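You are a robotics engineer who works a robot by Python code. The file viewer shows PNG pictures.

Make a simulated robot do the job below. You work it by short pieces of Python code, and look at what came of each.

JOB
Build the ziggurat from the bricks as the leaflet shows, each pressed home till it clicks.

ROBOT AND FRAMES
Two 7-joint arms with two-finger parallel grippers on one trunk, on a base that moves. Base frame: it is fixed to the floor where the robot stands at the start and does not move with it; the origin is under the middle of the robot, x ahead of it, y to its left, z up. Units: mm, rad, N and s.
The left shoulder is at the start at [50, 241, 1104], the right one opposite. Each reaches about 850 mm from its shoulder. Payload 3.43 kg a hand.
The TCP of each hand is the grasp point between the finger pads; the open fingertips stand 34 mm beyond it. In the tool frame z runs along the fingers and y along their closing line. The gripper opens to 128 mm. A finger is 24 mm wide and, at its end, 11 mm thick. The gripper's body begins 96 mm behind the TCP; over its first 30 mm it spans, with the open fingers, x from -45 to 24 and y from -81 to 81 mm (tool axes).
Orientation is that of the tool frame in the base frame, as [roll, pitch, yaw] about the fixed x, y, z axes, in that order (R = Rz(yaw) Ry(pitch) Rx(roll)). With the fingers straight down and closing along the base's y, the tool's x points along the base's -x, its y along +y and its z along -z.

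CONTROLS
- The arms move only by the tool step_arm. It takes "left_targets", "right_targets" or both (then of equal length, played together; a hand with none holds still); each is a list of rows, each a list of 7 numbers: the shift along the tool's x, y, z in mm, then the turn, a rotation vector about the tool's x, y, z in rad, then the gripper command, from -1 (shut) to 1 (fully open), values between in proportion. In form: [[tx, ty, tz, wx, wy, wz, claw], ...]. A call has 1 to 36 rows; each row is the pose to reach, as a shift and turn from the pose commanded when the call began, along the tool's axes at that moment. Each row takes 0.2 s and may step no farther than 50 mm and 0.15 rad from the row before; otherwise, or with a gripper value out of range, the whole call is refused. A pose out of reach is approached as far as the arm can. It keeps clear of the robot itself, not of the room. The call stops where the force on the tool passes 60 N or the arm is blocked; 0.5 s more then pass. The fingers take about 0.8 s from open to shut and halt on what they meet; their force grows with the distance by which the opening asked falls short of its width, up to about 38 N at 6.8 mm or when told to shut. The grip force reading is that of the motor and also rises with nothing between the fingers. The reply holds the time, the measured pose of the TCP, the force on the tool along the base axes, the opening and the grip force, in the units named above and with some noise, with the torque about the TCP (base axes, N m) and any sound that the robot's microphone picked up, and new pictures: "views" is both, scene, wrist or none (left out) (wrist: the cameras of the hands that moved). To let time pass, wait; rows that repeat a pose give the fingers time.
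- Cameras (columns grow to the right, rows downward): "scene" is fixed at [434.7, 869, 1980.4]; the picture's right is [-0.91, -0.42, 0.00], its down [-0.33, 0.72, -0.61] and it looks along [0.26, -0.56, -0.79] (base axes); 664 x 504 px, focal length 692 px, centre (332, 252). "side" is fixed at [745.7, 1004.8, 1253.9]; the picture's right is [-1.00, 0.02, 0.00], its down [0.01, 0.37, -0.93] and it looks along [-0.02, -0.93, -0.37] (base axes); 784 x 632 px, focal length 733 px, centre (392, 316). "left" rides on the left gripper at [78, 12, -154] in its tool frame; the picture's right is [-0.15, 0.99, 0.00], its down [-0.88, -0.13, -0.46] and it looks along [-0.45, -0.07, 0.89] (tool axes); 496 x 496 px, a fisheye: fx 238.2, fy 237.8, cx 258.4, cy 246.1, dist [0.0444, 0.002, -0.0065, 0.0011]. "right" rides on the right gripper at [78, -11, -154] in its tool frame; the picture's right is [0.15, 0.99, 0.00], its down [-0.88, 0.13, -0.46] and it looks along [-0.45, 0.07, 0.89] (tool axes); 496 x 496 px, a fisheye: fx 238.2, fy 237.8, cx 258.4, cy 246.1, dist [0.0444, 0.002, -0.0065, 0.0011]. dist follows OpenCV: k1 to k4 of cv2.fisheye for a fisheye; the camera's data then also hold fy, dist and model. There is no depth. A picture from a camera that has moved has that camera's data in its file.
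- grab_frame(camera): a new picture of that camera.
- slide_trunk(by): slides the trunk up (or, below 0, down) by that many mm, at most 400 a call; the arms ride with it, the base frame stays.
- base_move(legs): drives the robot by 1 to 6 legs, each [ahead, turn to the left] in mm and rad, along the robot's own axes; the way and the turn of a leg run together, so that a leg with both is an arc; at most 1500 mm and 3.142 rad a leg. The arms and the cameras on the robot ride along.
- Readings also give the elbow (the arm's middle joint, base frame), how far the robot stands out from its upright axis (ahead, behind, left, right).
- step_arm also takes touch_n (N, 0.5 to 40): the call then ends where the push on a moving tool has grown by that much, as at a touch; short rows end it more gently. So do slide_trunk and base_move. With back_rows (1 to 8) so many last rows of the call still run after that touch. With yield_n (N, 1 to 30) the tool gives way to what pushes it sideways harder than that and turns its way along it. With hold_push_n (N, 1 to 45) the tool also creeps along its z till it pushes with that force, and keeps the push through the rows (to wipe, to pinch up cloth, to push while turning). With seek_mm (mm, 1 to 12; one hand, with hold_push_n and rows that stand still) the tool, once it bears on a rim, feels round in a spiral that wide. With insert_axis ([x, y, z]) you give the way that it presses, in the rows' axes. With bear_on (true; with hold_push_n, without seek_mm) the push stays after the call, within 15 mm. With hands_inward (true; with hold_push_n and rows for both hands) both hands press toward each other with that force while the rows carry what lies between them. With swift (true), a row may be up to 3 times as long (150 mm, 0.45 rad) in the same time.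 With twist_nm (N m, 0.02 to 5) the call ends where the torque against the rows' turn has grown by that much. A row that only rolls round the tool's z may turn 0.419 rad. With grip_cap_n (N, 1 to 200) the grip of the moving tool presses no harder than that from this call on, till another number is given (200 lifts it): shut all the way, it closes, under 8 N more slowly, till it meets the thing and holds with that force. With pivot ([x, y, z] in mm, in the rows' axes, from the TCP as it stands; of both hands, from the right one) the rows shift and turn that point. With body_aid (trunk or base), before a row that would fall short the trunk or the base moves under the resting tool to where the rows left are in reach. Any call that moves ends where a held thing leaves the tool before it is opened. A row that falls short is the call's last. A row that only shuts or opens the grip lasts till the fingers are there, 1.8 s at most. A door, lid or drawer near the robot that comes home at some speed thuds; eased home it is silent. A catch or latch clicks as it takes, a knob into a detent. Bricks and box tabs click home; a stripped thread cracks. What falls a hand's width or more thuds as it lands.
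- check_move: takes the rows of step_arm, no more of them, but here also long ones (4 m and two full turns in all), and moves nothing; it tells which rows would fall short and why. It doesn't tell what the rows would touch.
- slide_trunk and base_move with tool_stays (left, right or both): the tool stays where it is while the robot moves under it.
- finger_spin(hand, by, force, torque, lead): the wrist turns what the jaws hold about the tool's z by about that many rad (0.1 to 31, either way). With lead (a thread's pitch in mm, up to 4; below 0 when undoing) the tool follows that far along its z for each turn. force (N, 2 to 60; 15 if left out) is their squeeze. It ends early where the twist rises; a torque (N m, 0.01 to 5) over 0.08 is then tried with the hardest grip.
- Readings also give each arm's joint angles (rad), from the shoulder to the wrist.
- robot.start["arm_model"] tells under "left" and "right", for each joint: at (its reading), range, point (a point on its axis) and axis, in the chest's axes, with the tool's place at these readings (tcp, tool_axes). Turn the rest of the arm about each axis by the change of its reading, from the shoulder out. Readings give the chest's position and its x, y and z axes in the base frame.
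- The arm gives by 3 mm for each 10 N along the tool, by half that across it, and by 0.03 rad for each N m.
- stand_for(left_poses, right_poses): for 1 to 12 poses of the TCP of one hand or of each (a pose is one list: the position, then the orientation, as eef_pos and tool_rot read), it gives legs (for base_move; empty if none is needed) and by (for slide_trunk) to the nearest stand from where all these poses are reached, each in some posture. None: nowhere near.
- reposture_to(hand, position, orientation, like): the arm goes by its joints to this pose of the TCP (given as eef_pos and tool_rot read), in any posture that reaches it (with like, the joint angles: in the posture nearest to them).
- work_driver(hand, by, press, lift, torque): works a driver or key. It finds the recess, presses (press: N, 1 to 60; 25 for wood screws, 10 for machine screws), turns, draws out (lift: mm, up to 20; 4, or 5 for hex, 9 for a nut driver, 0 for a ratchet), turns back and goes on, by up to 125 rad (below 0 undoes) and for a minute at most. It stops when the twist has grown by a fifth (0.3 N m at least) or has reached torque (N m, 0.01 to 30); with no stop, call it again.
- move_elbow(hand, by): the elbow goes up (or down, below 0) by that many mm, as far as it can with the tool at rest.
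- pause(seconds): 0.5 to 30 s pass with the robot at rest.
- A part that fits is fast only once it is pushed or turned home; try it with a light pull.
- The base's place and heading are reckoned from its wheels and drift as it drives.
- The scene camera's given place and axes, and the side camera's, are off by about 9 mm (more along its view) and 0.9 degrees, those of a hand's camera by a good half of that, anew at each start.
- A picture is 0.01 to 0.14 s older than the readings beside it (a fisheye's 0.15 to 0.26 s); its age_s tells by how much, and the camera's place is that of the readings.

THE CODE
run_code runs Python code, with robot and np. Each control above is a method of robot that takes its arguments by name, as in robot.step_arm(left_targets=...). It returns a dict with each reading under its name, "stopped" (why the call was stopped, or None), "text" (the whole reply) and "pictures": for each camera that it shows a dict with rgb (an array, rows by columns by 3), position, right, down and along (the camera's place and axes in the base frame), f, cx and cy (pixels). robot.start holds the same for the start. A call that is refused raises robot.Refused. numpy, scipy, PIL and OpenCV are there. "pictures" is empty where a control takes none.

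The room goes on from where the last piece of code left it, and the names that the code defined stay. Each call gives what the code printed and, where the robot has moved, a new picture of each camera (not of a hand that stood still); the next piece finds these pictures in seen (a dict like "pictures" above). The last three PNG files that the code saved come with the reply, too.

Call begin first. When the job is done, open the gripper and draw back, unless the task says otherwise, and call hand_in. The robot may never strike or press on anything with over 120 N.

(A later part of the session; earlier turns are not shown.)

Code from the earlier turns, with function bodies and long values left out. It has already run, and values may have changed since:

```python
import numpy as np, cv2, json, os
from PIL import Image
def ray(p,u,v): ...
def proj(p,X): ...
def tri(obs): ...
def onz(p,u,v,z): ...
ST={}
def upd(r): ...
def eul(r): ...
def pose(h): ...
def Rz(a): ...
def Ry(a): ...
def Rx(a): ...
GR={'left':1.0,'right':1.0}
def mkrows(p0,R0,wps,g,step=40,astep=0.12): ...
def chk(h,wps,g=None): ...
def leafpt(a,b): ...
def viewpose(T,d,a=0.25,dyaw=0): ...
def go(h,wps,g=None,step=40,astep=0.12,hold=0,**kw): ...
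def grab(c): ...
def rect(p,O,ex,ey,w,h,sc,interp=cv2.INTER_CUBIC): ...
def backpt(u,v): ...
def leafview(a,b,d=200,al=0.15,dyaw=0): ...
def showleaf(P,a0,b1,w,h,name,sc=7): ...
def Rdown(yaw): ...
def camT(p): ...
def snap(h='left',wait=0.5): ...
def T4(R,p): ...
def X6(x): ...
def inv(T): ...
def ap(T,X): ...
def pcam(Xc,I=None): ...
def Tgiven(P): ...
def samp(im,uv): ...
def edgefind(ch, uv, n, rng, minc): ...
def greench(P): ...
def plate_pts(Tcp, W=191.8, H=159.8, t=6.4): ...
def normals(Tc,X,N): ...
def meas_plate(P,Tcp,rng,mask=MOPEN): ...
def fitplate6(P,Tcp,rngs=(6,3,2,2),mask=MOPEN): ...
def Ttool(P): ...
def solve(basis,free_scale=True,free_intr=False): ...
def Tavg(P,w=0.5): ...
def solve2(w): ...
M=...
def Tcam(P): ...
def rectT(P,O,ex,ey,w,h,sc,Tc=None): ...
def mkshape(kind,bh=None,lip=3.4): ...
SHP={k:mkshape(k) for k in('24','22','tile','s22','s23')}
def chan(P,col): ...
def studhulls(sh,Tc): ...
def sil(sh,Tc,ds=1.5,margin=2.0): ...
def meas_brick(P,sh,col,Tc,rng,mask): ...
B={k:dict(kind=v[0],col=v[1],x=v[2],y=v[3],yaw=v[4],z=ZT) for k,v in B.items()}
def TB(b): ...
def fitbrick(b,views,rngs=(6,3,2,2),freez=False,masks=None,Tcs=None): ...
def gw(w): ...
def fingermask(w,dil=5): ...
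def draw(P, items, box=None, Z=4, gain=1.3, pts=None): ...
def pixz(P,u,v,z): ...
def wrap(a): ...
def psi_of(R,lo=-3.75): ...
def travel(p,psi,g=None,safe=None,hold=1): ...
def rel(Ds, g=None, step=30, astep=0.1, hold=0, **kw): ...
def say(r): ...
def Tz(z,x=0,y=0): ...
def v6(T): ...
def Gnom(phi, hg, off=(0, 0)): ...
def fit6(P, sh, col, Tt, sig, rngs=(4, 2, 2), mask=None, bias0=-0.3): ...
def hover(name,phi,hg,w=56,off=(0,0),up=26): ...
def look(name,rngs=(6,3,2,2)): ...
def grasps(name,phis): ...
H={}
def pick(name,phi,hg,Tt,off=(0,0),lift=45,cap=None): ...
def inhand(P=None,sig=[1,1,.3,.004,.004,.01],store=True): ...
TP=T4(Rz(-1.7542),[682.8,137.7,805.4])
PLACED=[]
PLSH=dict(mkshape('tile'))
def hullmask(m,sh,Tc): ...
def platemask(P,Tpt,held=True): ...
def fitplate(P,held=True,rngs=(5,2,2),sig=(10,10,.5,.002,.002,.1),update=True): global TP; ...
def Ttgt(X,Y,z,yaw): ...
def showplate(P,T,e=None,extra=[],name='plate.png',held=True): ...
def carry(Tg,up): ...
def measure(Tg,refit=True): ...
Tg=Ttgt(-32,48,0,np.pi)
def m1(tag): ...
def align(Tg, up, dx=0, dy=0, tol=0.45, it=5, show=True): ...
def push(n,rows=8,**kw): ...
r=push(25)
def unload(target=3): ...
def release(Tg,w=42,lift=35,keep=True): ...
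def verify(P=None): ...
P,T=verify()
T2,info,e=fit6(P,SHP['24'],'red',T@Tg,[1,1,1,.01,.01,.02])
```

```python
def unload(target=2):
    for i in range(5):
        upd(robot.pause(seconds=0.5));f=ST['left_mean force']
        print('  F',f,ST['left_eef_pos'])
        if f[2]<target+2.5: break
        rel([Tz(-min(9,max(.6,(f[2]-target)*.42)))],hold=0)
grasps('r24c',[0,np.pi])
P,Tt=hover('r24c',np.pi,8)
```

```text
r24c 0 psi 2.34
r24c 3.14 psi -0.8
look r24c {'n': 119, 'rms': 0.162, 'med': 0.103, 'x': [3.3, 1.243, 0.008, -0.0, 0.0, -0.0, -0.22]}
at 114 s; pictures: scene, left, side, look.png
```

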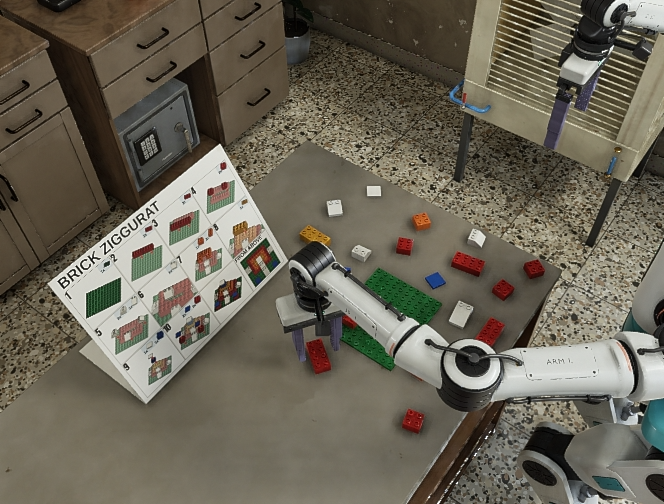

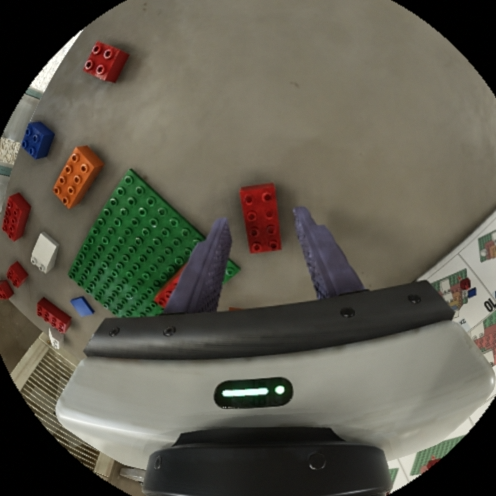

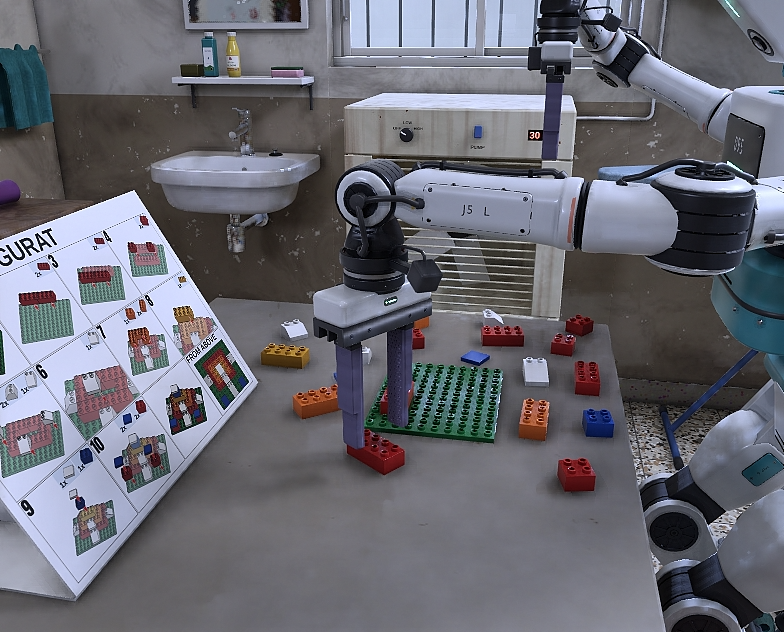

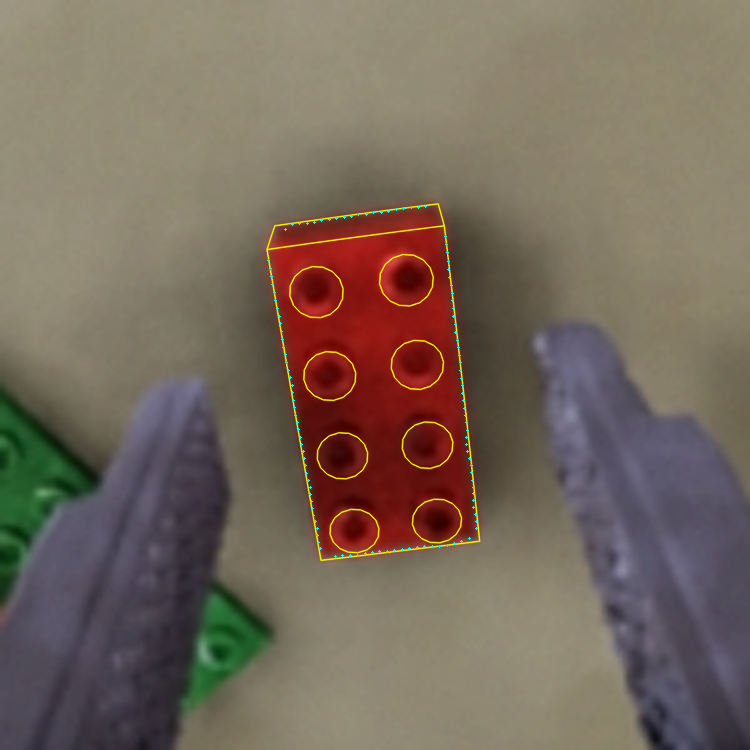

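```python
def descend(dz,step=2,touch=4):
    r=rel([Tz(dz)],step=step,touch_n=touch);return r
def approach(Tg,dx=0,dy=0,hi=28):
    T=TP@Tz(hi,dx,dy)@Tg@inv(H['T']);travel(T[:3,3],psi_of(T[:3,:3]))
    T,d,w=align(Tg,hi,dx,dy,tol=.7,it=3)
    if d[2]>10:
        r=descend(d[2]-7.5,step=3)
        if r['stopped']: measure(Tg,refit=False);return False
    T,d,w=align(Tg,7,dx*.2,dy*.2,tol=.6,it=4)
    r=descend(d[2]+1,step=1,touch=3)
    T,d,w=measure(Tg,refit=False);print('F',ST['left_mean force'],ST['left_torque']);showplate(H['P'],T,H['e'])
    return d
P=pick('r24c',np.pi,8,Tt)
Tg=Ttgt(32,48,0,np.pi)
d=approach(Tg,dx=1.5)
```

```text
down {'n': 139, 'rms': 0.16, 'med': 0.09, 'x': [-0.75, -0.154, -0.057, 0.0, 0.0, -0.003, -0.291]} err [ 0.579  0.609 -0.286 -0.001  0.002 -0.003] F [0.1, -0.9, 1.7]
grip 30.4 38.1 [0.9, -0.1, 0.6]
shut {'n': 73, 'rms': 0.124, 'med': 0.087, 'x': [-0.29, 0.127, 0.017, 0.0, 0.0, 0.001, -0.267]} err [ 0.059  0.738 -0.554 -0.001  0.003 -0.005]
inhand {'n': 73, 'rms': 0.165, 'med': 0.114, 'x': [-0.138, 0.001, 0.02, 0.0, -0.0, 0.002, -0.297]} off [ 0.21   0.737 -0.575 -0.001  0.003 -0.007] w 30.4
plate {'n': [76, 0, 41, 84], 'rms': 0.198, 'x': [-0.906, -0.675, 0.681, -0.0, 0.001, 0.001, -0.149]} 
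   brick rel target (plate axes) [ 4.824  1.254 27.496] rot [-0.003 -0.004  0.002]
plate {'n': [76, 0, 41, 86], 'rms': 0.197, 'x': [-0.947, -0.386, 0.292, -0.0, 0.001, 0.001, -0.2]} 
   brick rel target (plate axes) [ 1.579  0.088 26.815] rot [-0.002 -0.003  0.002]
plate {'n': [76, 0, 31, 78], 'rms': 0.23, 'x': [2.049, -0.379, 0.884, -0.001, -0.0, -0.0, -0.145]} 
   brick rel target (plate axes) [0.58  0.688 8.219] rot [-0.003 -0.004  0.001]
plate {'n': [76, 0, 30, 77], 'rms': 0.253, 'x': [-1.31, 0.496, 0.956, -0.001, 0.0, 0.001, -0.138]} 
   brick rel target (plate axes) [ 1.121 -0.041  7.37 ] rot [0.003 0.003 0.001]
plate {'n': [76, 0, 30, 78], 'rms': 0.229, 'x': [0.244, -0.412, 0.526, -0.0, 0.0, 0.001, -0.184]} 
   brick rel target (plate axes) [ 0.041 -0.183  6.92 ] rot [ 0.003  0.002 -0.001]
   >> stopped in row 7 (left hand): the force on the tool changed by as much as was asked; the commanded pose now lies on the row's line, as far along as the tool got
plate {'n': [76, 0, 30, 77], 'rms': 0.225, 'x': [0.22, -0.519, 0.762, -0.0, 0.0, 0.004, -0.16]} 
   brick rel target (plate axes) [0.47  0.238 3.669] rot [ 0.003  0.003 -0.005]
F [0.37, 0.19, 0.28] [0.0, -0.02, 0.0]
at 131 s; pictures: scene, left, side, hand.png, plate.png
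```

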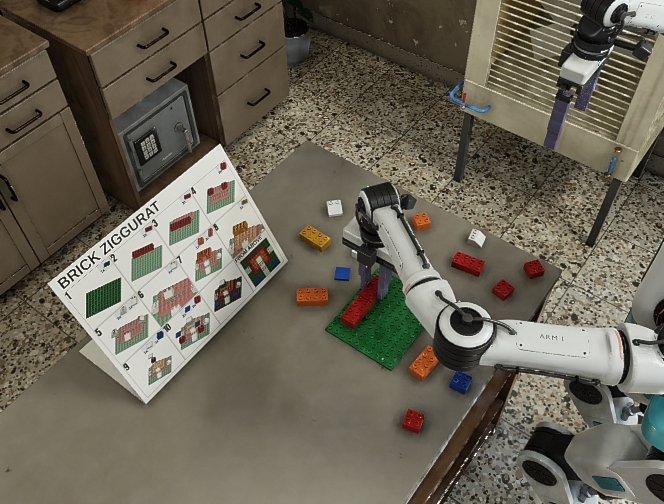

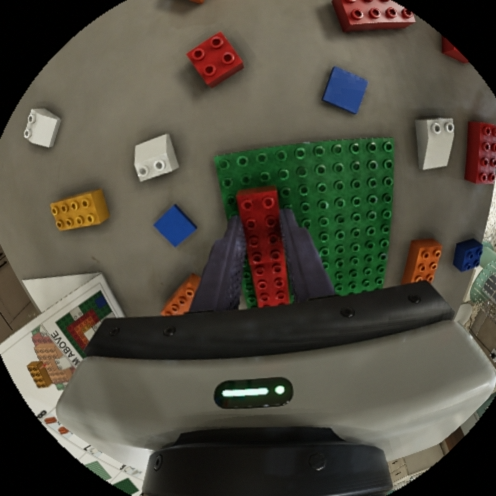

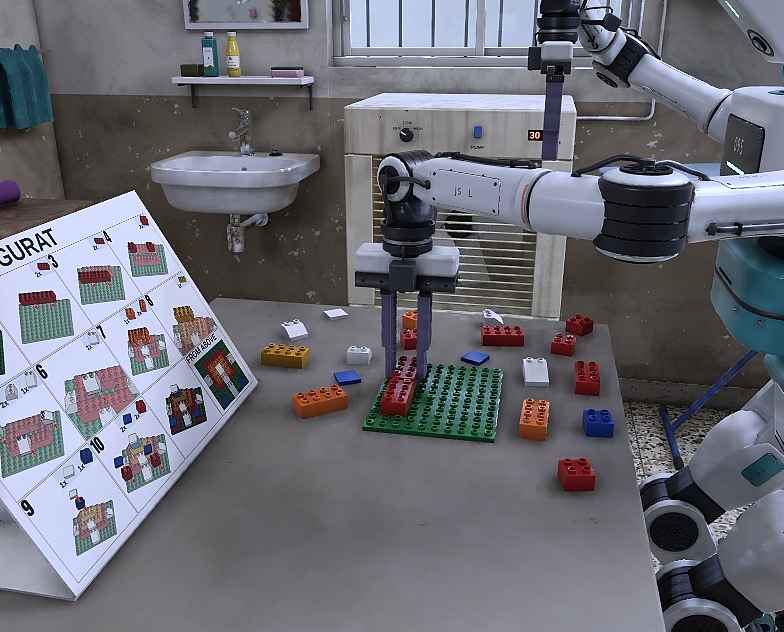

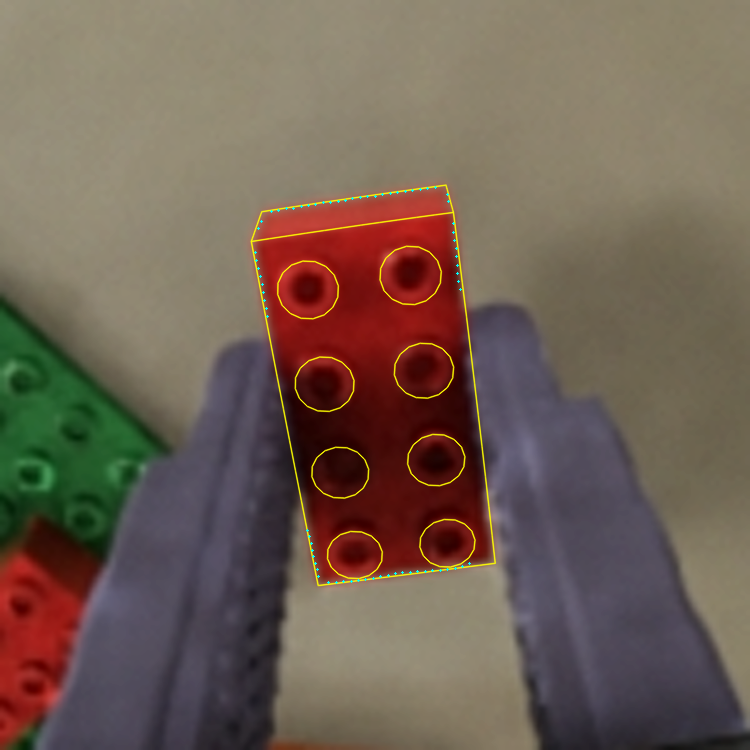

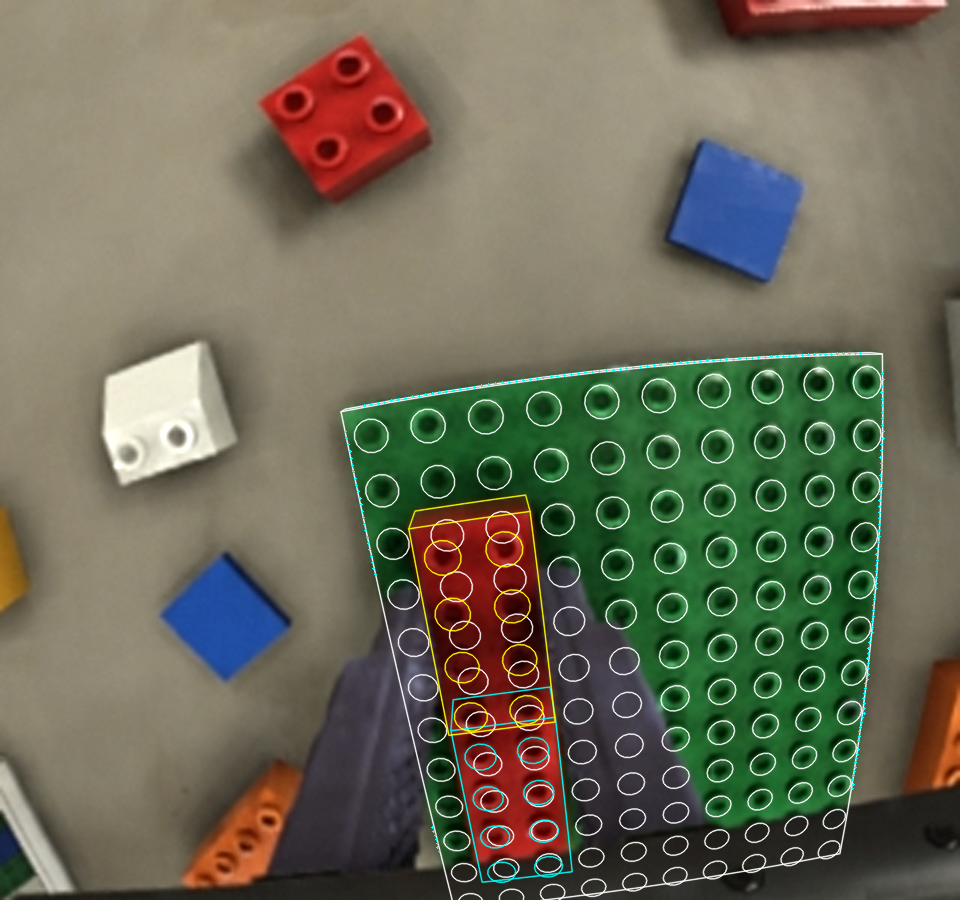

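```python
def press(Tg,n=25,rows=9):
    r=push(n,rows);click='click' in r['text']
    T,d,w=measure(Tg,refit=False);print('CLICK',click,ST['left_mean force'])
    return click and d[2]<1.2
ok=press(Tg)
if ok:
    release(Tg);verify()
    grasps('r24a',[0,np.pi]);grasps('r24b',[0,np.pi])
    P,Tt=hover('r24a',np.pi,8)
```

```text
>> heard: click
push [-2.9, 5.1, 25.5] [-2.48, 2.97, 19.07] [724.2, 95.0, 848.7] w 30.4
plate {'n': [76, 0, 28, 75], 'rms': 0.189, 'x': [0.803, 0.539, 0.211, -0.0, 0.0, -0.001, -0.222]} 
   brick rel target (plate axes) [0.343 0.235 0.057] rot [ 0.009 -0.001 -0.004]
CLICK True [-3.47, 4.45, 25.58]
  F [-2.69, 4.61, 24.61] [724.3, 95.0, 848.7]
  F [-1.05, 0.96, 7.95] [724.3, 95.0, 848.7]
  F [-1.21, 0.87, 5.1] [724.3, 94.9, 848.7]
  F [-0.51, 0.47, 3.33] [724.4, 94.9, 848.7]
open 42.4 [0.2, -0.1, 1.1]
plate {'n': [76, 0, 62, 90], 'rms': 0.182, 'x': [-0.591, 0.755, 0.549, -0.0, 0.0, -0.001, -0.167]} [682.325 135.738 805.4  ]
r24a 0 psi -3.16
r24a 3.14 psi -0.02
r24b 0 psi 1.39
r24b 3.14 psi -1.76
look r24a {'n': 119, 'rms': 1.133, 'med': 0.146, 'x': [1.075, 3.023, -0.042, -0.0, 0.0, -0.001, -0.217]}
at 143 s; pictures: scene, left, side, plate.png, look.png
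```

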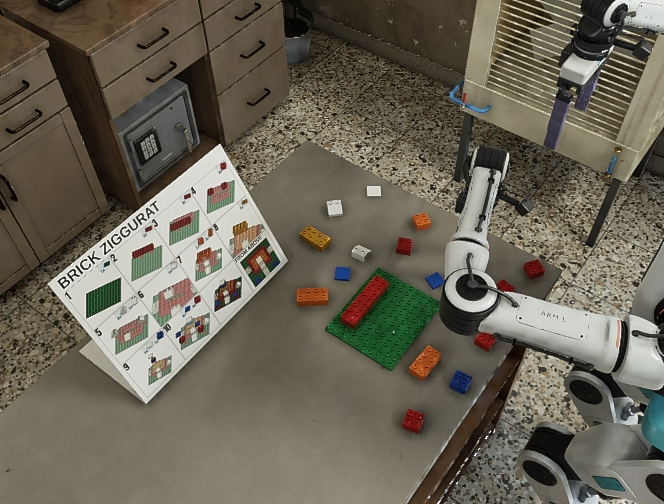

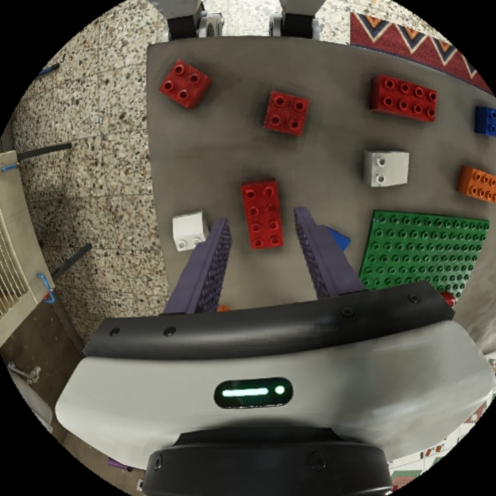

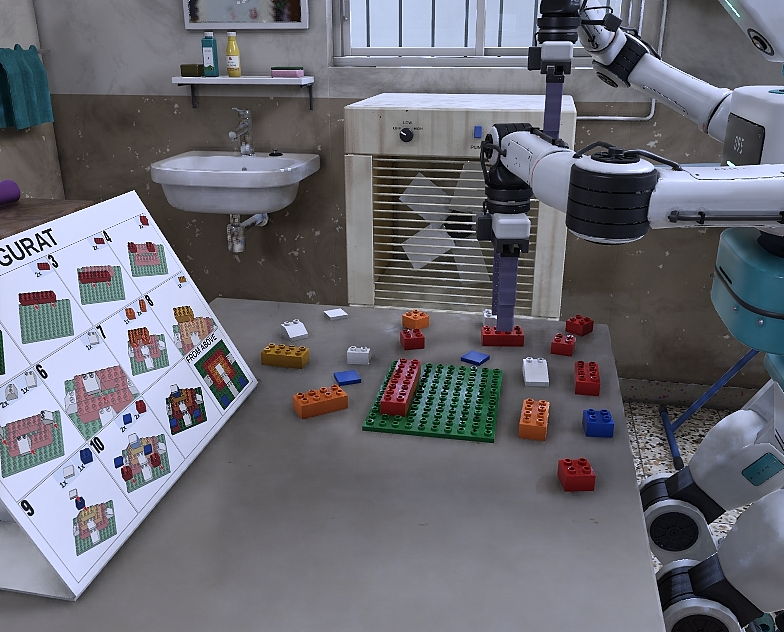

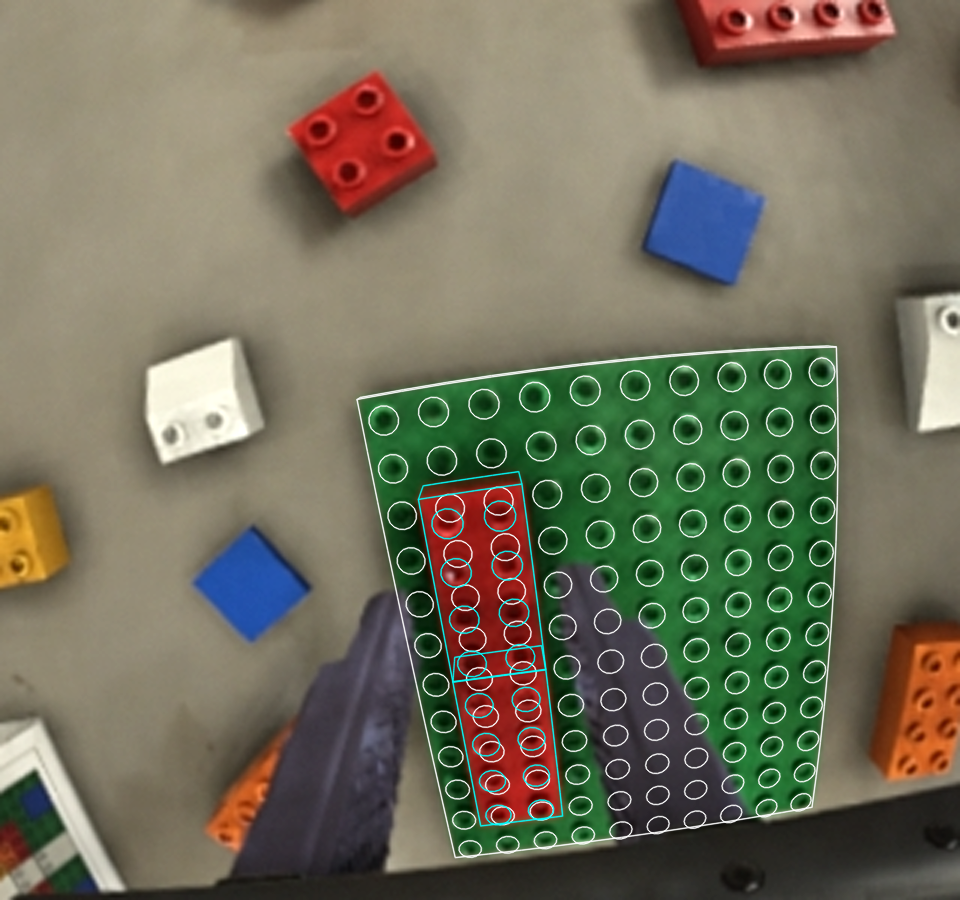

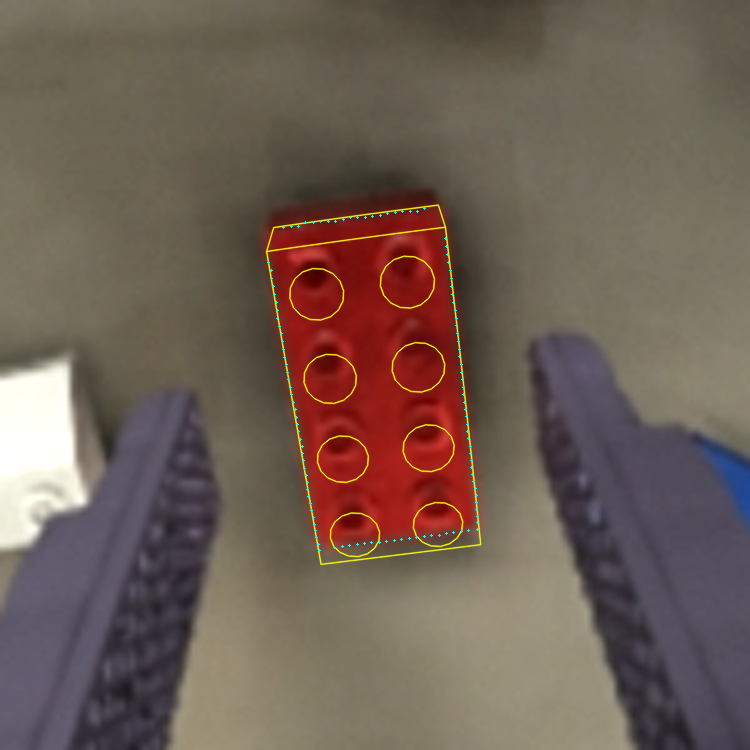

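```python
def chan(P,col,norm=False):
    a=P['rgb'].astype(float);r,g,b=a[...,0],a[...,1],a[...,2]
    c={'red':r-(g+b)/2,'orange':r-b,'yellow':(r+g)/2-b,'blue':b-(r+g)/2,'white':(r+g+b)/3}[col]
    if norm and col!='white': c=c/(r+g+b+25)*250
    return c
def meas_brick(P,sh,col,Tc,rng,mask):
    X,uv,n=sil(sh,Tc)
    ok=(uv[:,0]>6)&(uv[:,0]<489)&(uv[:,1]>6)&(uv[:,1]<489)&(np.hypot(uv[:,0]-258,uv[:,1]-246)<258)
    X,uv,n=X[ok],uv[ok],n[ok]
    if len(X)==0: return X,uv,n
    d=edgefind(chan(P,col,rng>2),uv,n,rng,15);e=uv+n*np.nan_to_num(d)[:,None]
    ok=~np.isnan(d)&(mask[np.clip(e[:,1].round().astype(int),0,495),np.clip(e[:,0].round().astype(int),0,495)]==0)
    return X[ok],e[ok],n[ok]
P,Tt=look('r24a',rngs=(7,4,3,1.5,1.5))
print(B['r24a'])
```

```text
look r24a {'n': 121, 'rms': 0.426, 'med': 0.148, 'x': [-3.219, -0.089, -0.064, -0.0, 0.0, 0.002, -0.238]}
{'kind': '24', 'col': 'red', 'x': np.float64(571.6415840394949), 'y': np.float64(-57.90523390950855), 'yaw': np.float64(-0.017999385056725263), 'z': 799.3, 'rms': 0.5825850105097079, 'n': 667, 'bias': np.float64(-0.38802223559504834)}
at 144 s; pictures: scene, side, look.png
```

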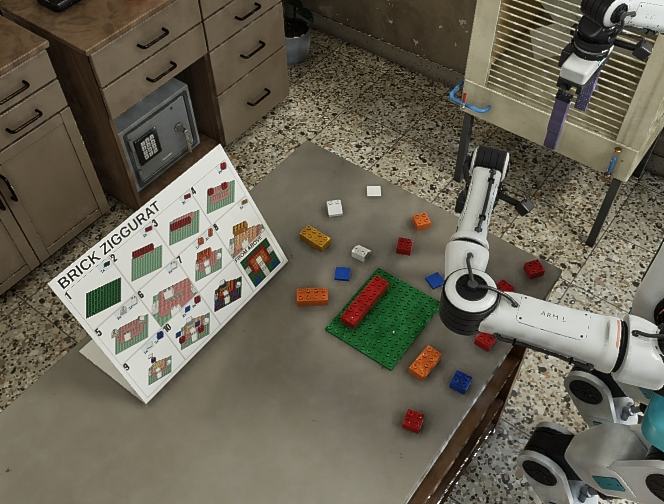

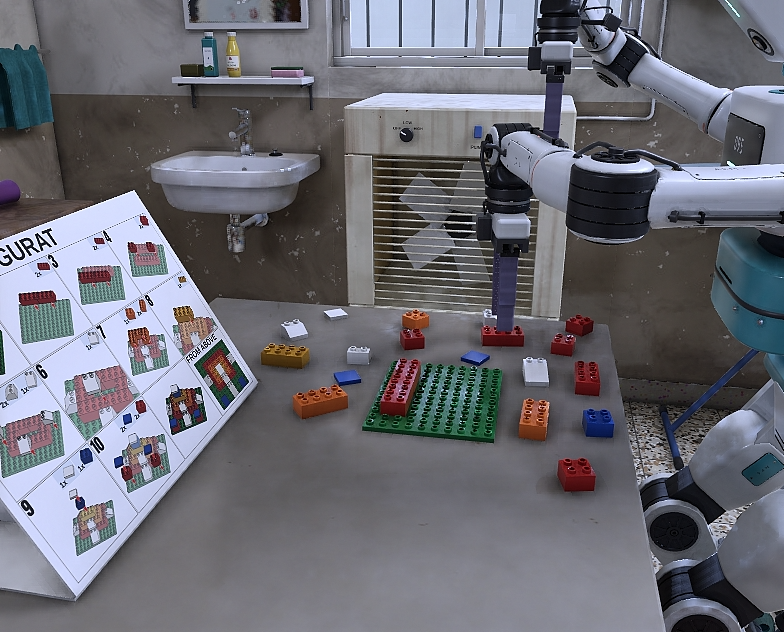

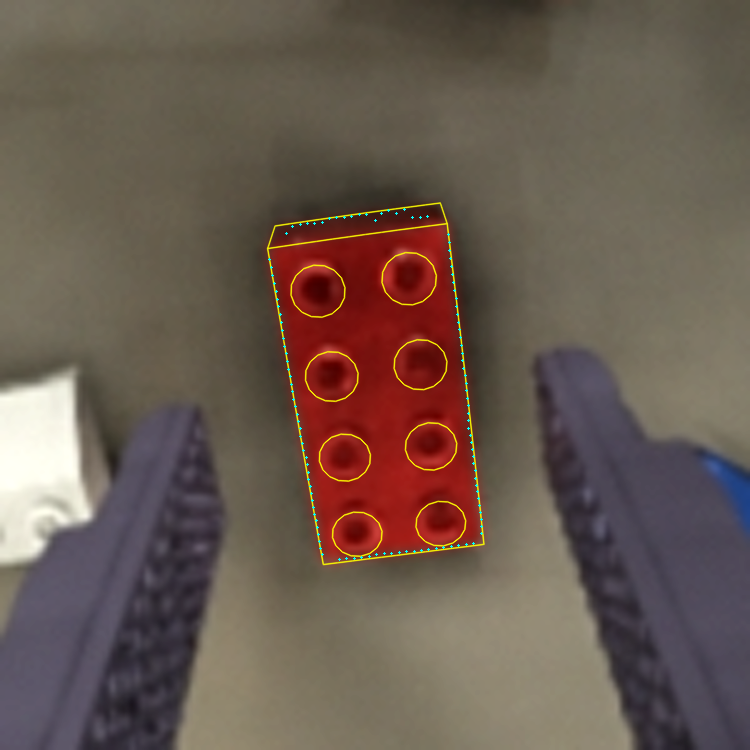

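```python
def look(name,rngs=(7,4,3,1.5,1.5)):
    b=B[name];P=snap();sh=SHP[b['kind']]
    Tt,info,e=fit6(P,sh,b['col'],inv(Tavg(P))@TB(b),[10,10,.4,.002,.002,.3],rngs=rngs)
    print('look',name,info)
    Tw=Tavg(P)@Tt;b.update(x=Tw[0,3],y=Tw[1,3],yaw=np.arctan2(Tw[1,0],Tw[0,0]))
    Image.fromarray(draw(P,[(sh,inv(M)@Tt,(255,255,0))],pts=e,Z=4)).save('look.png')
    return P,Tt
fit6.__defaults__=((4,3,1.5,1.5),None,-0.25)
def good(d): return d is not False and np.hypot(d[0],d[1])<0.9 and d[2]<5.2
P=pick('r24a',np.pi,8,Tt)
Tg=Ttgt(-32,-16,0,np.pi)
d=approach(Tg)
if good(d):
    ok=press(Tg)
    if ok: release(Tg);verify()
```

```text
down {'n': 139, 'rms': 0.166, 'med': 0.104, 'x': [-0.645, 1.288, -0.047, -0.0, 0.0, -0.0, -0.226]} err [ 0.275  0.394 -0.248  0.003 -0.    -0.001] F [-1.1, 0.1, 0.8]
grip 30.3 38.5 [0.1, 1.0, 2.7]
shut {'n': 71, 'rms': 0.174, 'med': 0.117, 'x': [-1.891, 1.366, -0.011, 0.0, 0.0, 0.016, -0.221]} err [ 0.421  0.578  0.832 -0.01  -0.005 -0.015]
inhand {'n': 73, 'rms': 0.173, 'med': 0.091, 'x': [-0.137, 0.116, 0.002, 0.0, 0.0, 0.005, -0.272]} off [ 0.559  0.682  0.83  -0.01  -0.005 -0.02 ] w 30.3
plate {'n': [76, 0, 90, 90], 'rms': 0.192, 'x': [-0.425, 0.205, 0.346, 0.0, 0.001, -0.0, -0.196]} 
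   brick rel target (plate axes) [ 0.414 -0.103 29.406] rot [-0.009  0.009 -0.006]
plate {'n': [76, 4, 91, 89], 'rms': 0.214, 'x': [-1.322, 1.244, 0.249, -0.0, 0.001, 0.001, -0.212]} 
   brick rel target (plate axes) [ 0.636 -0.045 28.104] rot [-0.003  0.002  0.003]
plate {'n': [76, 19, 91, 86], 'rms': 0.197, 'x': [0.118, -0.571, 0.424, -0.0, 0.001, -0.002, -0.202]} 
   brick rel target (plate axes) [0.61  0.115 7.428] rot [-0.003  0.002  0.004]
plate {'n': [76, 19, 91, 88], 'rms': 0.223, 'x': [1.266, 1.023, -0.174, -0.0, 0.001, 0.0, -0.258]} 
   brick rel target (plate axes) [-0.29  -0.316  6.658] rot [ 0.001 -0.001 -0.001]
   >> stopped in row 7 (left hand): the force on the tool changed by as much as was asked; the commanded pose now lies on the row's line, as far along as the tool got
plate {'n': [76, 0, 92, 86], 'rms': 0.204, 'x': [0.585, -1.088, 0.573, 0.0, 0.001, -0.005, -0.183]} 
   brick rel target (plate axes) [ 0.239 -0.308  3.563] rot [ 0.001 -0.001  0.004]
F [-0.07, 0.68, 0.19] [0.02, -0.01, 0.03]
   >> heard: click
push [-2.8, 3.9, 23.6] [-2.85, 3.08, 18.68] [673.5, 170.3, 849.7] w 30.3
plate {'n': [76, 0, 92, 86], 'rms': 0.199, 'x': [-0.178, 0.06, 0.683, 0.0, 0.001, 0.0, -0.173]} 
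   brick rel target (plate axes) [ 0.188 -0.231  0.232] rot [ 0.004 -0.001  0.004]
CLICK True [-3.94, 4.07, 24.76]
  F [-3.66, 3.76, 23.74] [673.5, 170.3, 849.7]
  F [-1.56, 0.9, 7.62] [673.6, 170.2, 849.7]
  F [-1.0, 0.27, 4.34] [673.6, 170.2, 849.7]
open 42.3 [-1.0, 0.2, -0.1]
plate {'n': [76, 28, 86, 77], 'rms': 0.222, 'x': [-0.416, 0.943, 0.649, 0.0, 0.001, 0.001, -0.16]} [684.18  135.781 805.4  ]
at 167 s; pictures: scene, left, side, hand.png, plate.png
```

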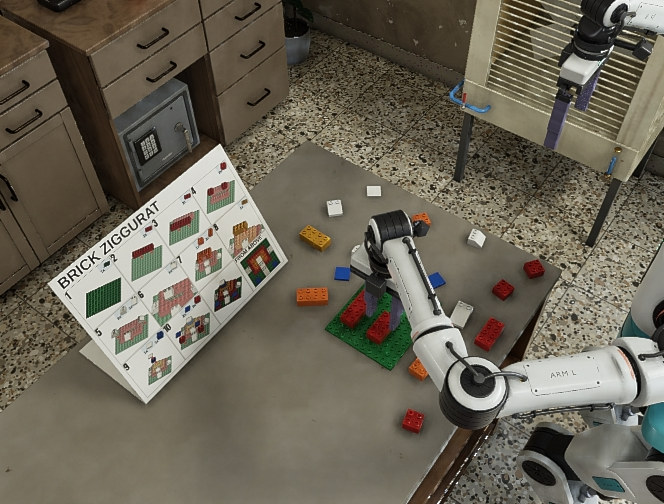

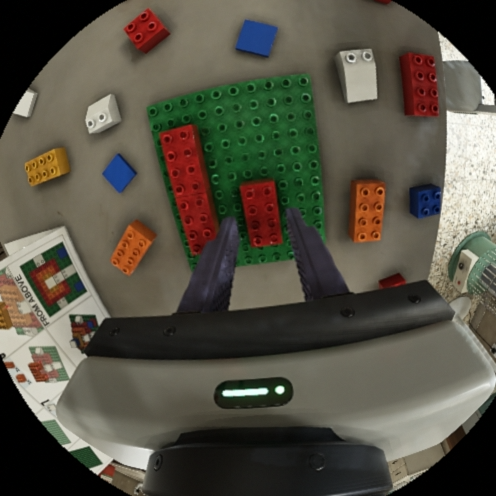

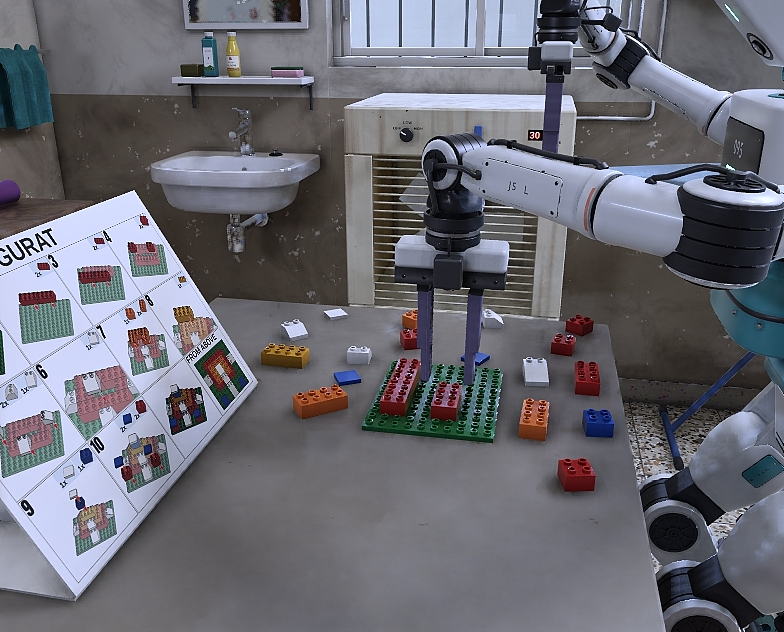

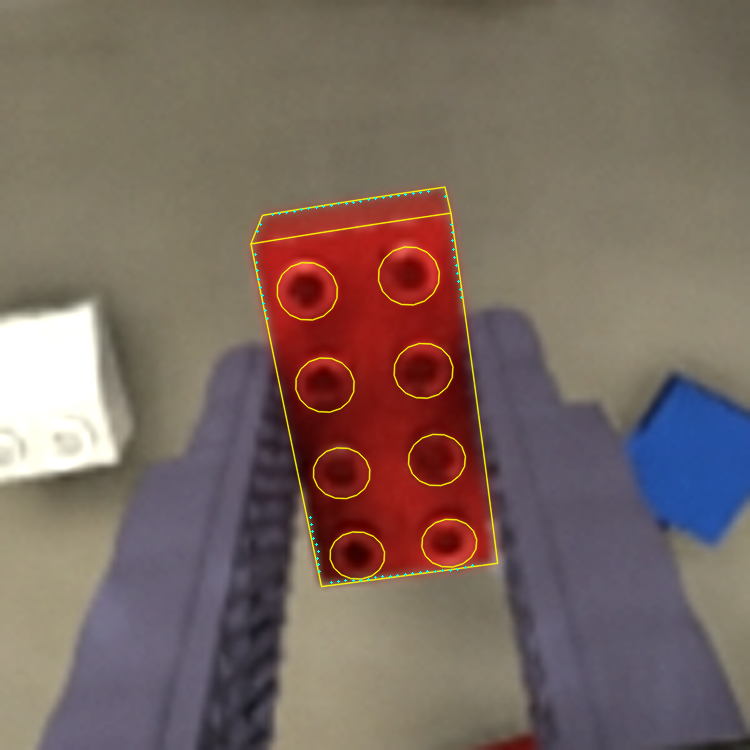

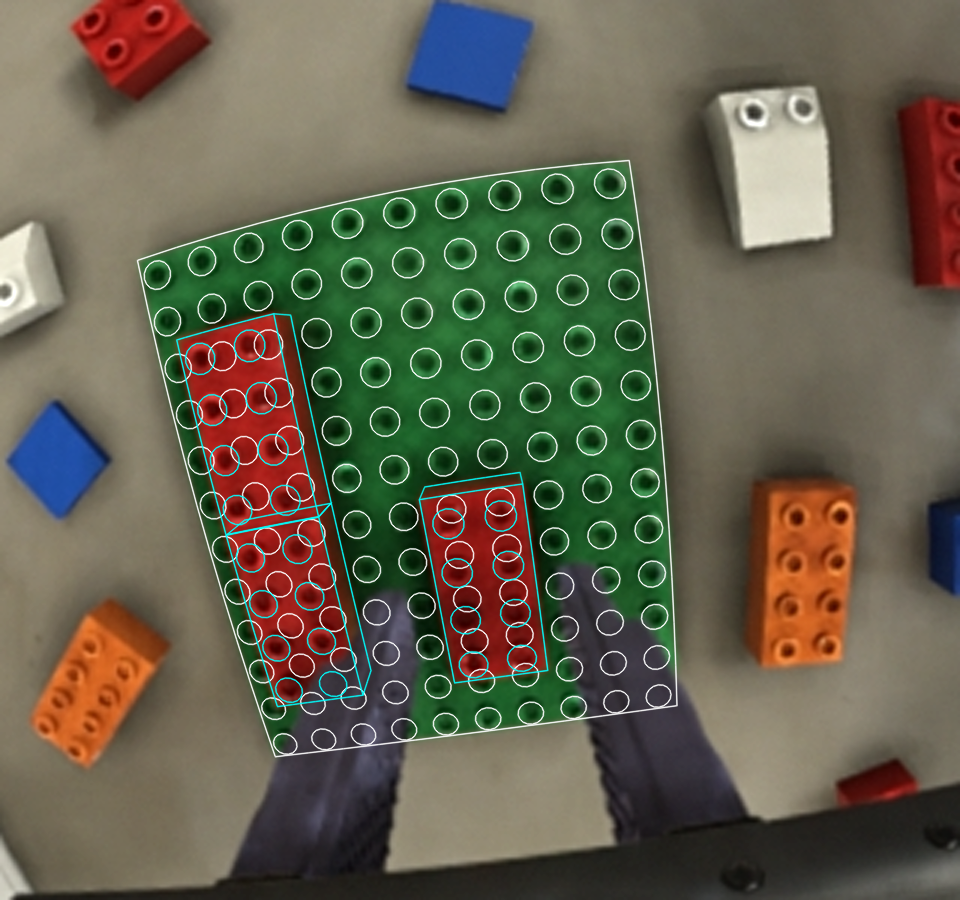

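```python
VERB=False
def measure(Tg,refit=False):
    P=snap()
    if refit: inhand(P,sig=[.3,.3,.1,.002,.002,.004])
    T,info,e=fitplate(P);E=inv(Tg)@inv(T)@H['T'];Ep=inv(T)@H['T']
    print(' rel',(Ep[:3,3]-Tg[:3,3]).round(2),Tg[:3,:3]@v6(E)[3:],info['n'],info['rms'])
    H['P']=P;H['Tp']=T;H['e']=e
    return T,Ep[:3,3]-Tg[:3,3],v6(E)[3:]
def showplate(P,T,e=None,extra=[],name='plate.png',held=True):
    Mi=inv(M);pl=dict(PLSH,studs=np.zeros((0,3)));items=[(pl,Mi@T,(255,255,255))]+[(sh,Mi@T@Tb,(0,255,255)) for nm,sh,col,Tb in PLACED[-1:]]+extra
    if held and H: items.append((H['sh'],Mi@H['T'],(255,255,0)))
    Image.fromarray(draw(P,items,box=(110,50,300,270),Z=2.5,pts=e)).save(name)
def inhand(P=None,sig=[1,1,.3,.003,.004,.01],store=True):
    P=P or snap();T,info,e=fit6(P,H['sh'],H['col'],H['T'],sig)
    print('inhand',info['n'],info['rms'],'off',v6(T@H['G']),'w',ST['left_gripper_width'])
    if store: H['T']=T
    H['info']=info
    Image.fromarray(draw(P,[(H['sh'],inv(M)@T,(255,255,0))],pts=e,box=(205,165,110,120),Z=4)).save('hand.png')
    return P
def pick(name,phi,hg,Tt,off=(0,0),lift=45,cap=None):
    b=B[name];sh=SHP[b['kind']];G=Gnom(phi,hg,off);D=Tt@G@X6(np.array([0,-.7,0,0,0,.01]))
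    rel([D@Tz(-12),D],step=12,hold=1)
    P=snap(wait=0);T1,info,e=fit6(P,sh,b['col'],inv(Tavg(P))@TB(b),[3,3,.4,.002,.002,.1]);print('down',info['n'],info['rms'],'err',v6(T1@G),'F',ST['left_force'])
    kw={} if cap is None else dict(grip_cap_n=cap)
    r=rel([np.eye(4)],g=-1,hold=2,**kw);print('grip',ST['left_gripper_width'],ST['left_gripper_force'],ST['left_force'])
    P=snap(wait=0);T2,info,e=fit6(P,sh,b['col'],inv(Tavg(P))@TB(b),[3,3,.4,.002,.002,.1]);print('shut',info['n'],info['rms'],'err',v6(T2@G))
    a=v6(T1@G);c=v6(T2@G);c[2]=(a[2]+c[2])/2;c[3]=0;c[4]=(a[4]+c[4])/2
    rel([Tz(-10),Tz(-lift)],step=15,hold=1)
    H.update(name=name,T=X6(c)@inv(G),G=G,phi=phi,hg=hg,sh=sh,col=b['col'])
    return inhand()
def unload(target=2):
    for i in range(5):
        upd(robot.pause(seconds=0.5));f=ST['left_mean force']
        if f[2]<target+2.5: break
        rel([Tz(-min(10,max(.6,(f[2]-target)*.48)))],hold=0)
    print('  unloaded',f)
P,Tt=hover('r24b',0,8)
```

```text
look r24b {'n': 120, 'rms': 0.517, 'med': 0.162, 'x': [-4.316, -1.519, 0.005, 0.0, -0.0, -0.002, -0.146]}
at 170 s; pictures: scene, left, side, look.png
```

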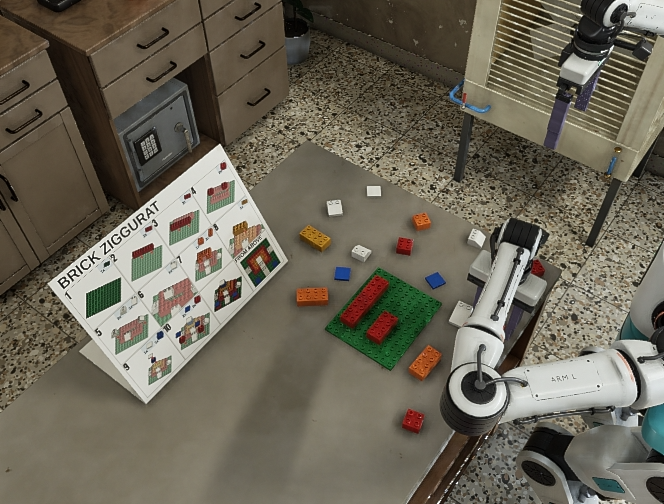

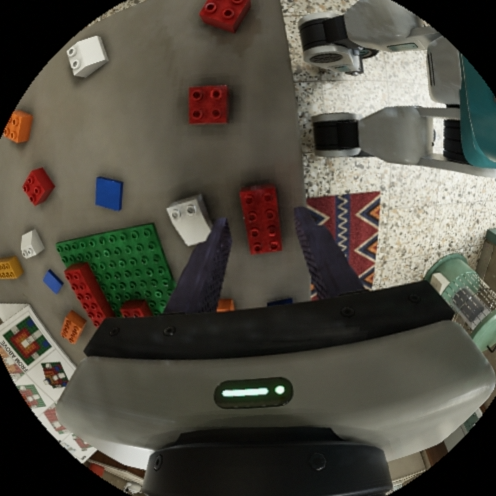

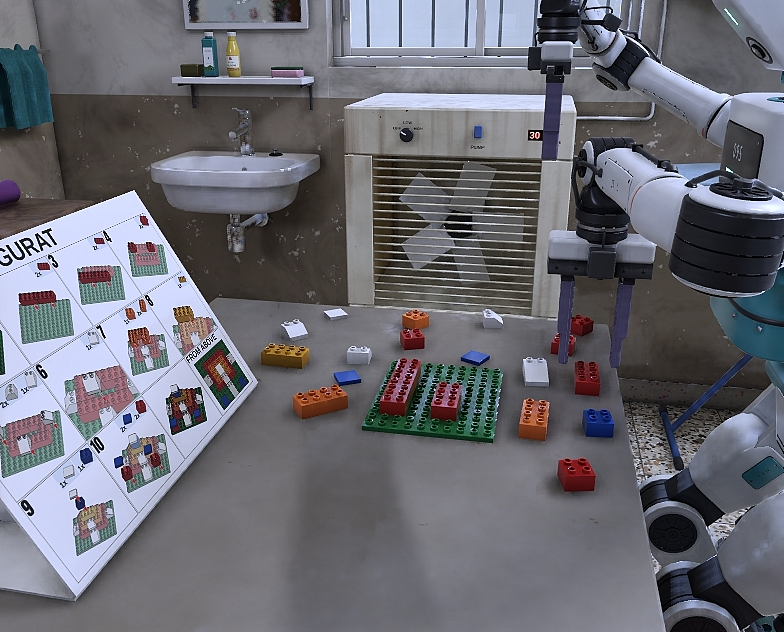

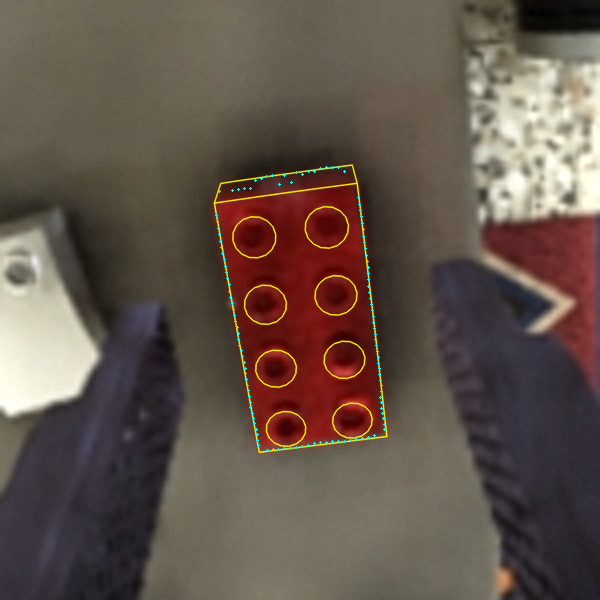

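```python
P=pick('r24b',0,8,Tt)
Tg=Ttgt(32,-16,0,0)
d=approach(Tg,dx=1.5)
if good(d):
    ok=press(Tg)
    if ok: release(Tg);verify()
for k in('r22a','r22b','r22c','r22d'): grasps(k,[0,np.pi/2,np.pi,-np.pi/2])
```

```text
down 137 0.249 err [ 0.512  1.085  0.751  0.001 -0.001 -0.009] F [0.1, -0.5, -0.2]
grip 30.5 38.1 [0.8, -0.2, 0.3]
shut 72 0.309 err [-0.01   0.804  0.59   0.001 -0.001 -0.012]
inhand 70 0.194 off [ 0.249  0.736  0.638  0.    -0.001 -0.014] w 30.5
 rel [ 1.54  1.77 28.3 ] [-0.     0.005  0.001] [76, 0, 58, 57] 0.198
 rel [ 1.78 -0.1  28.39] [-0.     0.005  0.   ] [76, 0, 59, 57] 0.185
 rel [2.34 0.06 8.27] [ 0.     0.004 -0.   ] [76, 0, 59, 53] 0.199
 rel [-0.05 -0.29  7.43] [-0.002 -0.008  0.   ] [76, 0, 58, 54] 0.181
 rel [ 0.09 -0.19  7.41] [ 0.003 -0.005  0.001] [76, 0, 60, 53] 0.181
   >> stopped in row 7 (left hand): the force on the tool changed by as much as was asked; the commanded pose now lies on the row's line, as far along as the tool got
 rel [ 0.1  -0.02  3.42] [ 0.004 -0.004 -0.002] [76, 0, 60, 54] 0.197
F [-0.34, 0.2, -0.03] [0.01, -0.02, -0.06]
   >> heard: click
push [-2.4, 2.8, 23.2] [-2.56, 2.43, 19.21] [663.2, 109.5, 849.4] w 30.5
 rel [ 0.1   0.11 -0.11] [ 0.008  0.001 -0.004] [76, 0, 59, 54] 0.218
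CLICK True [-3.15, 3.49, 24.04]
  unloaded [-0.36, -0.61, 1.68]
open 42.4 [-0.2, -0.1, -0.4]
plate {'n': [76, 0, 54, 45], 'rms': 0.202, 'x': [1.285, 0.243, 0.421, 0.0, 0.0, -0.0, -0.191]} [683.539 135.75  805.4  ]
r22a 0 psi 1.79
r22a 1.57 psi -2.92
r22a 3.14 psi -1.35
r22a -1.57 psi 0.22
r22b 0 psi -2.35
r22b 1.57 psi -0.78
r22b 3.14 psi 0.79
r22b -1.57 psi 2.36
r22c 0 psi 1.2
r22c 1.57 psi -3.51
r22c 3.14 psi -1.94
r22c -1.57 psi -0.37
r22d 0 psi 1.64
r22d 1.57 psi -3.07
r22d 3.14 psi -1.5
r22d -1.57 psi 0.07
at 192 s; pictures: scene, left, side, hand.png, plate.png
```

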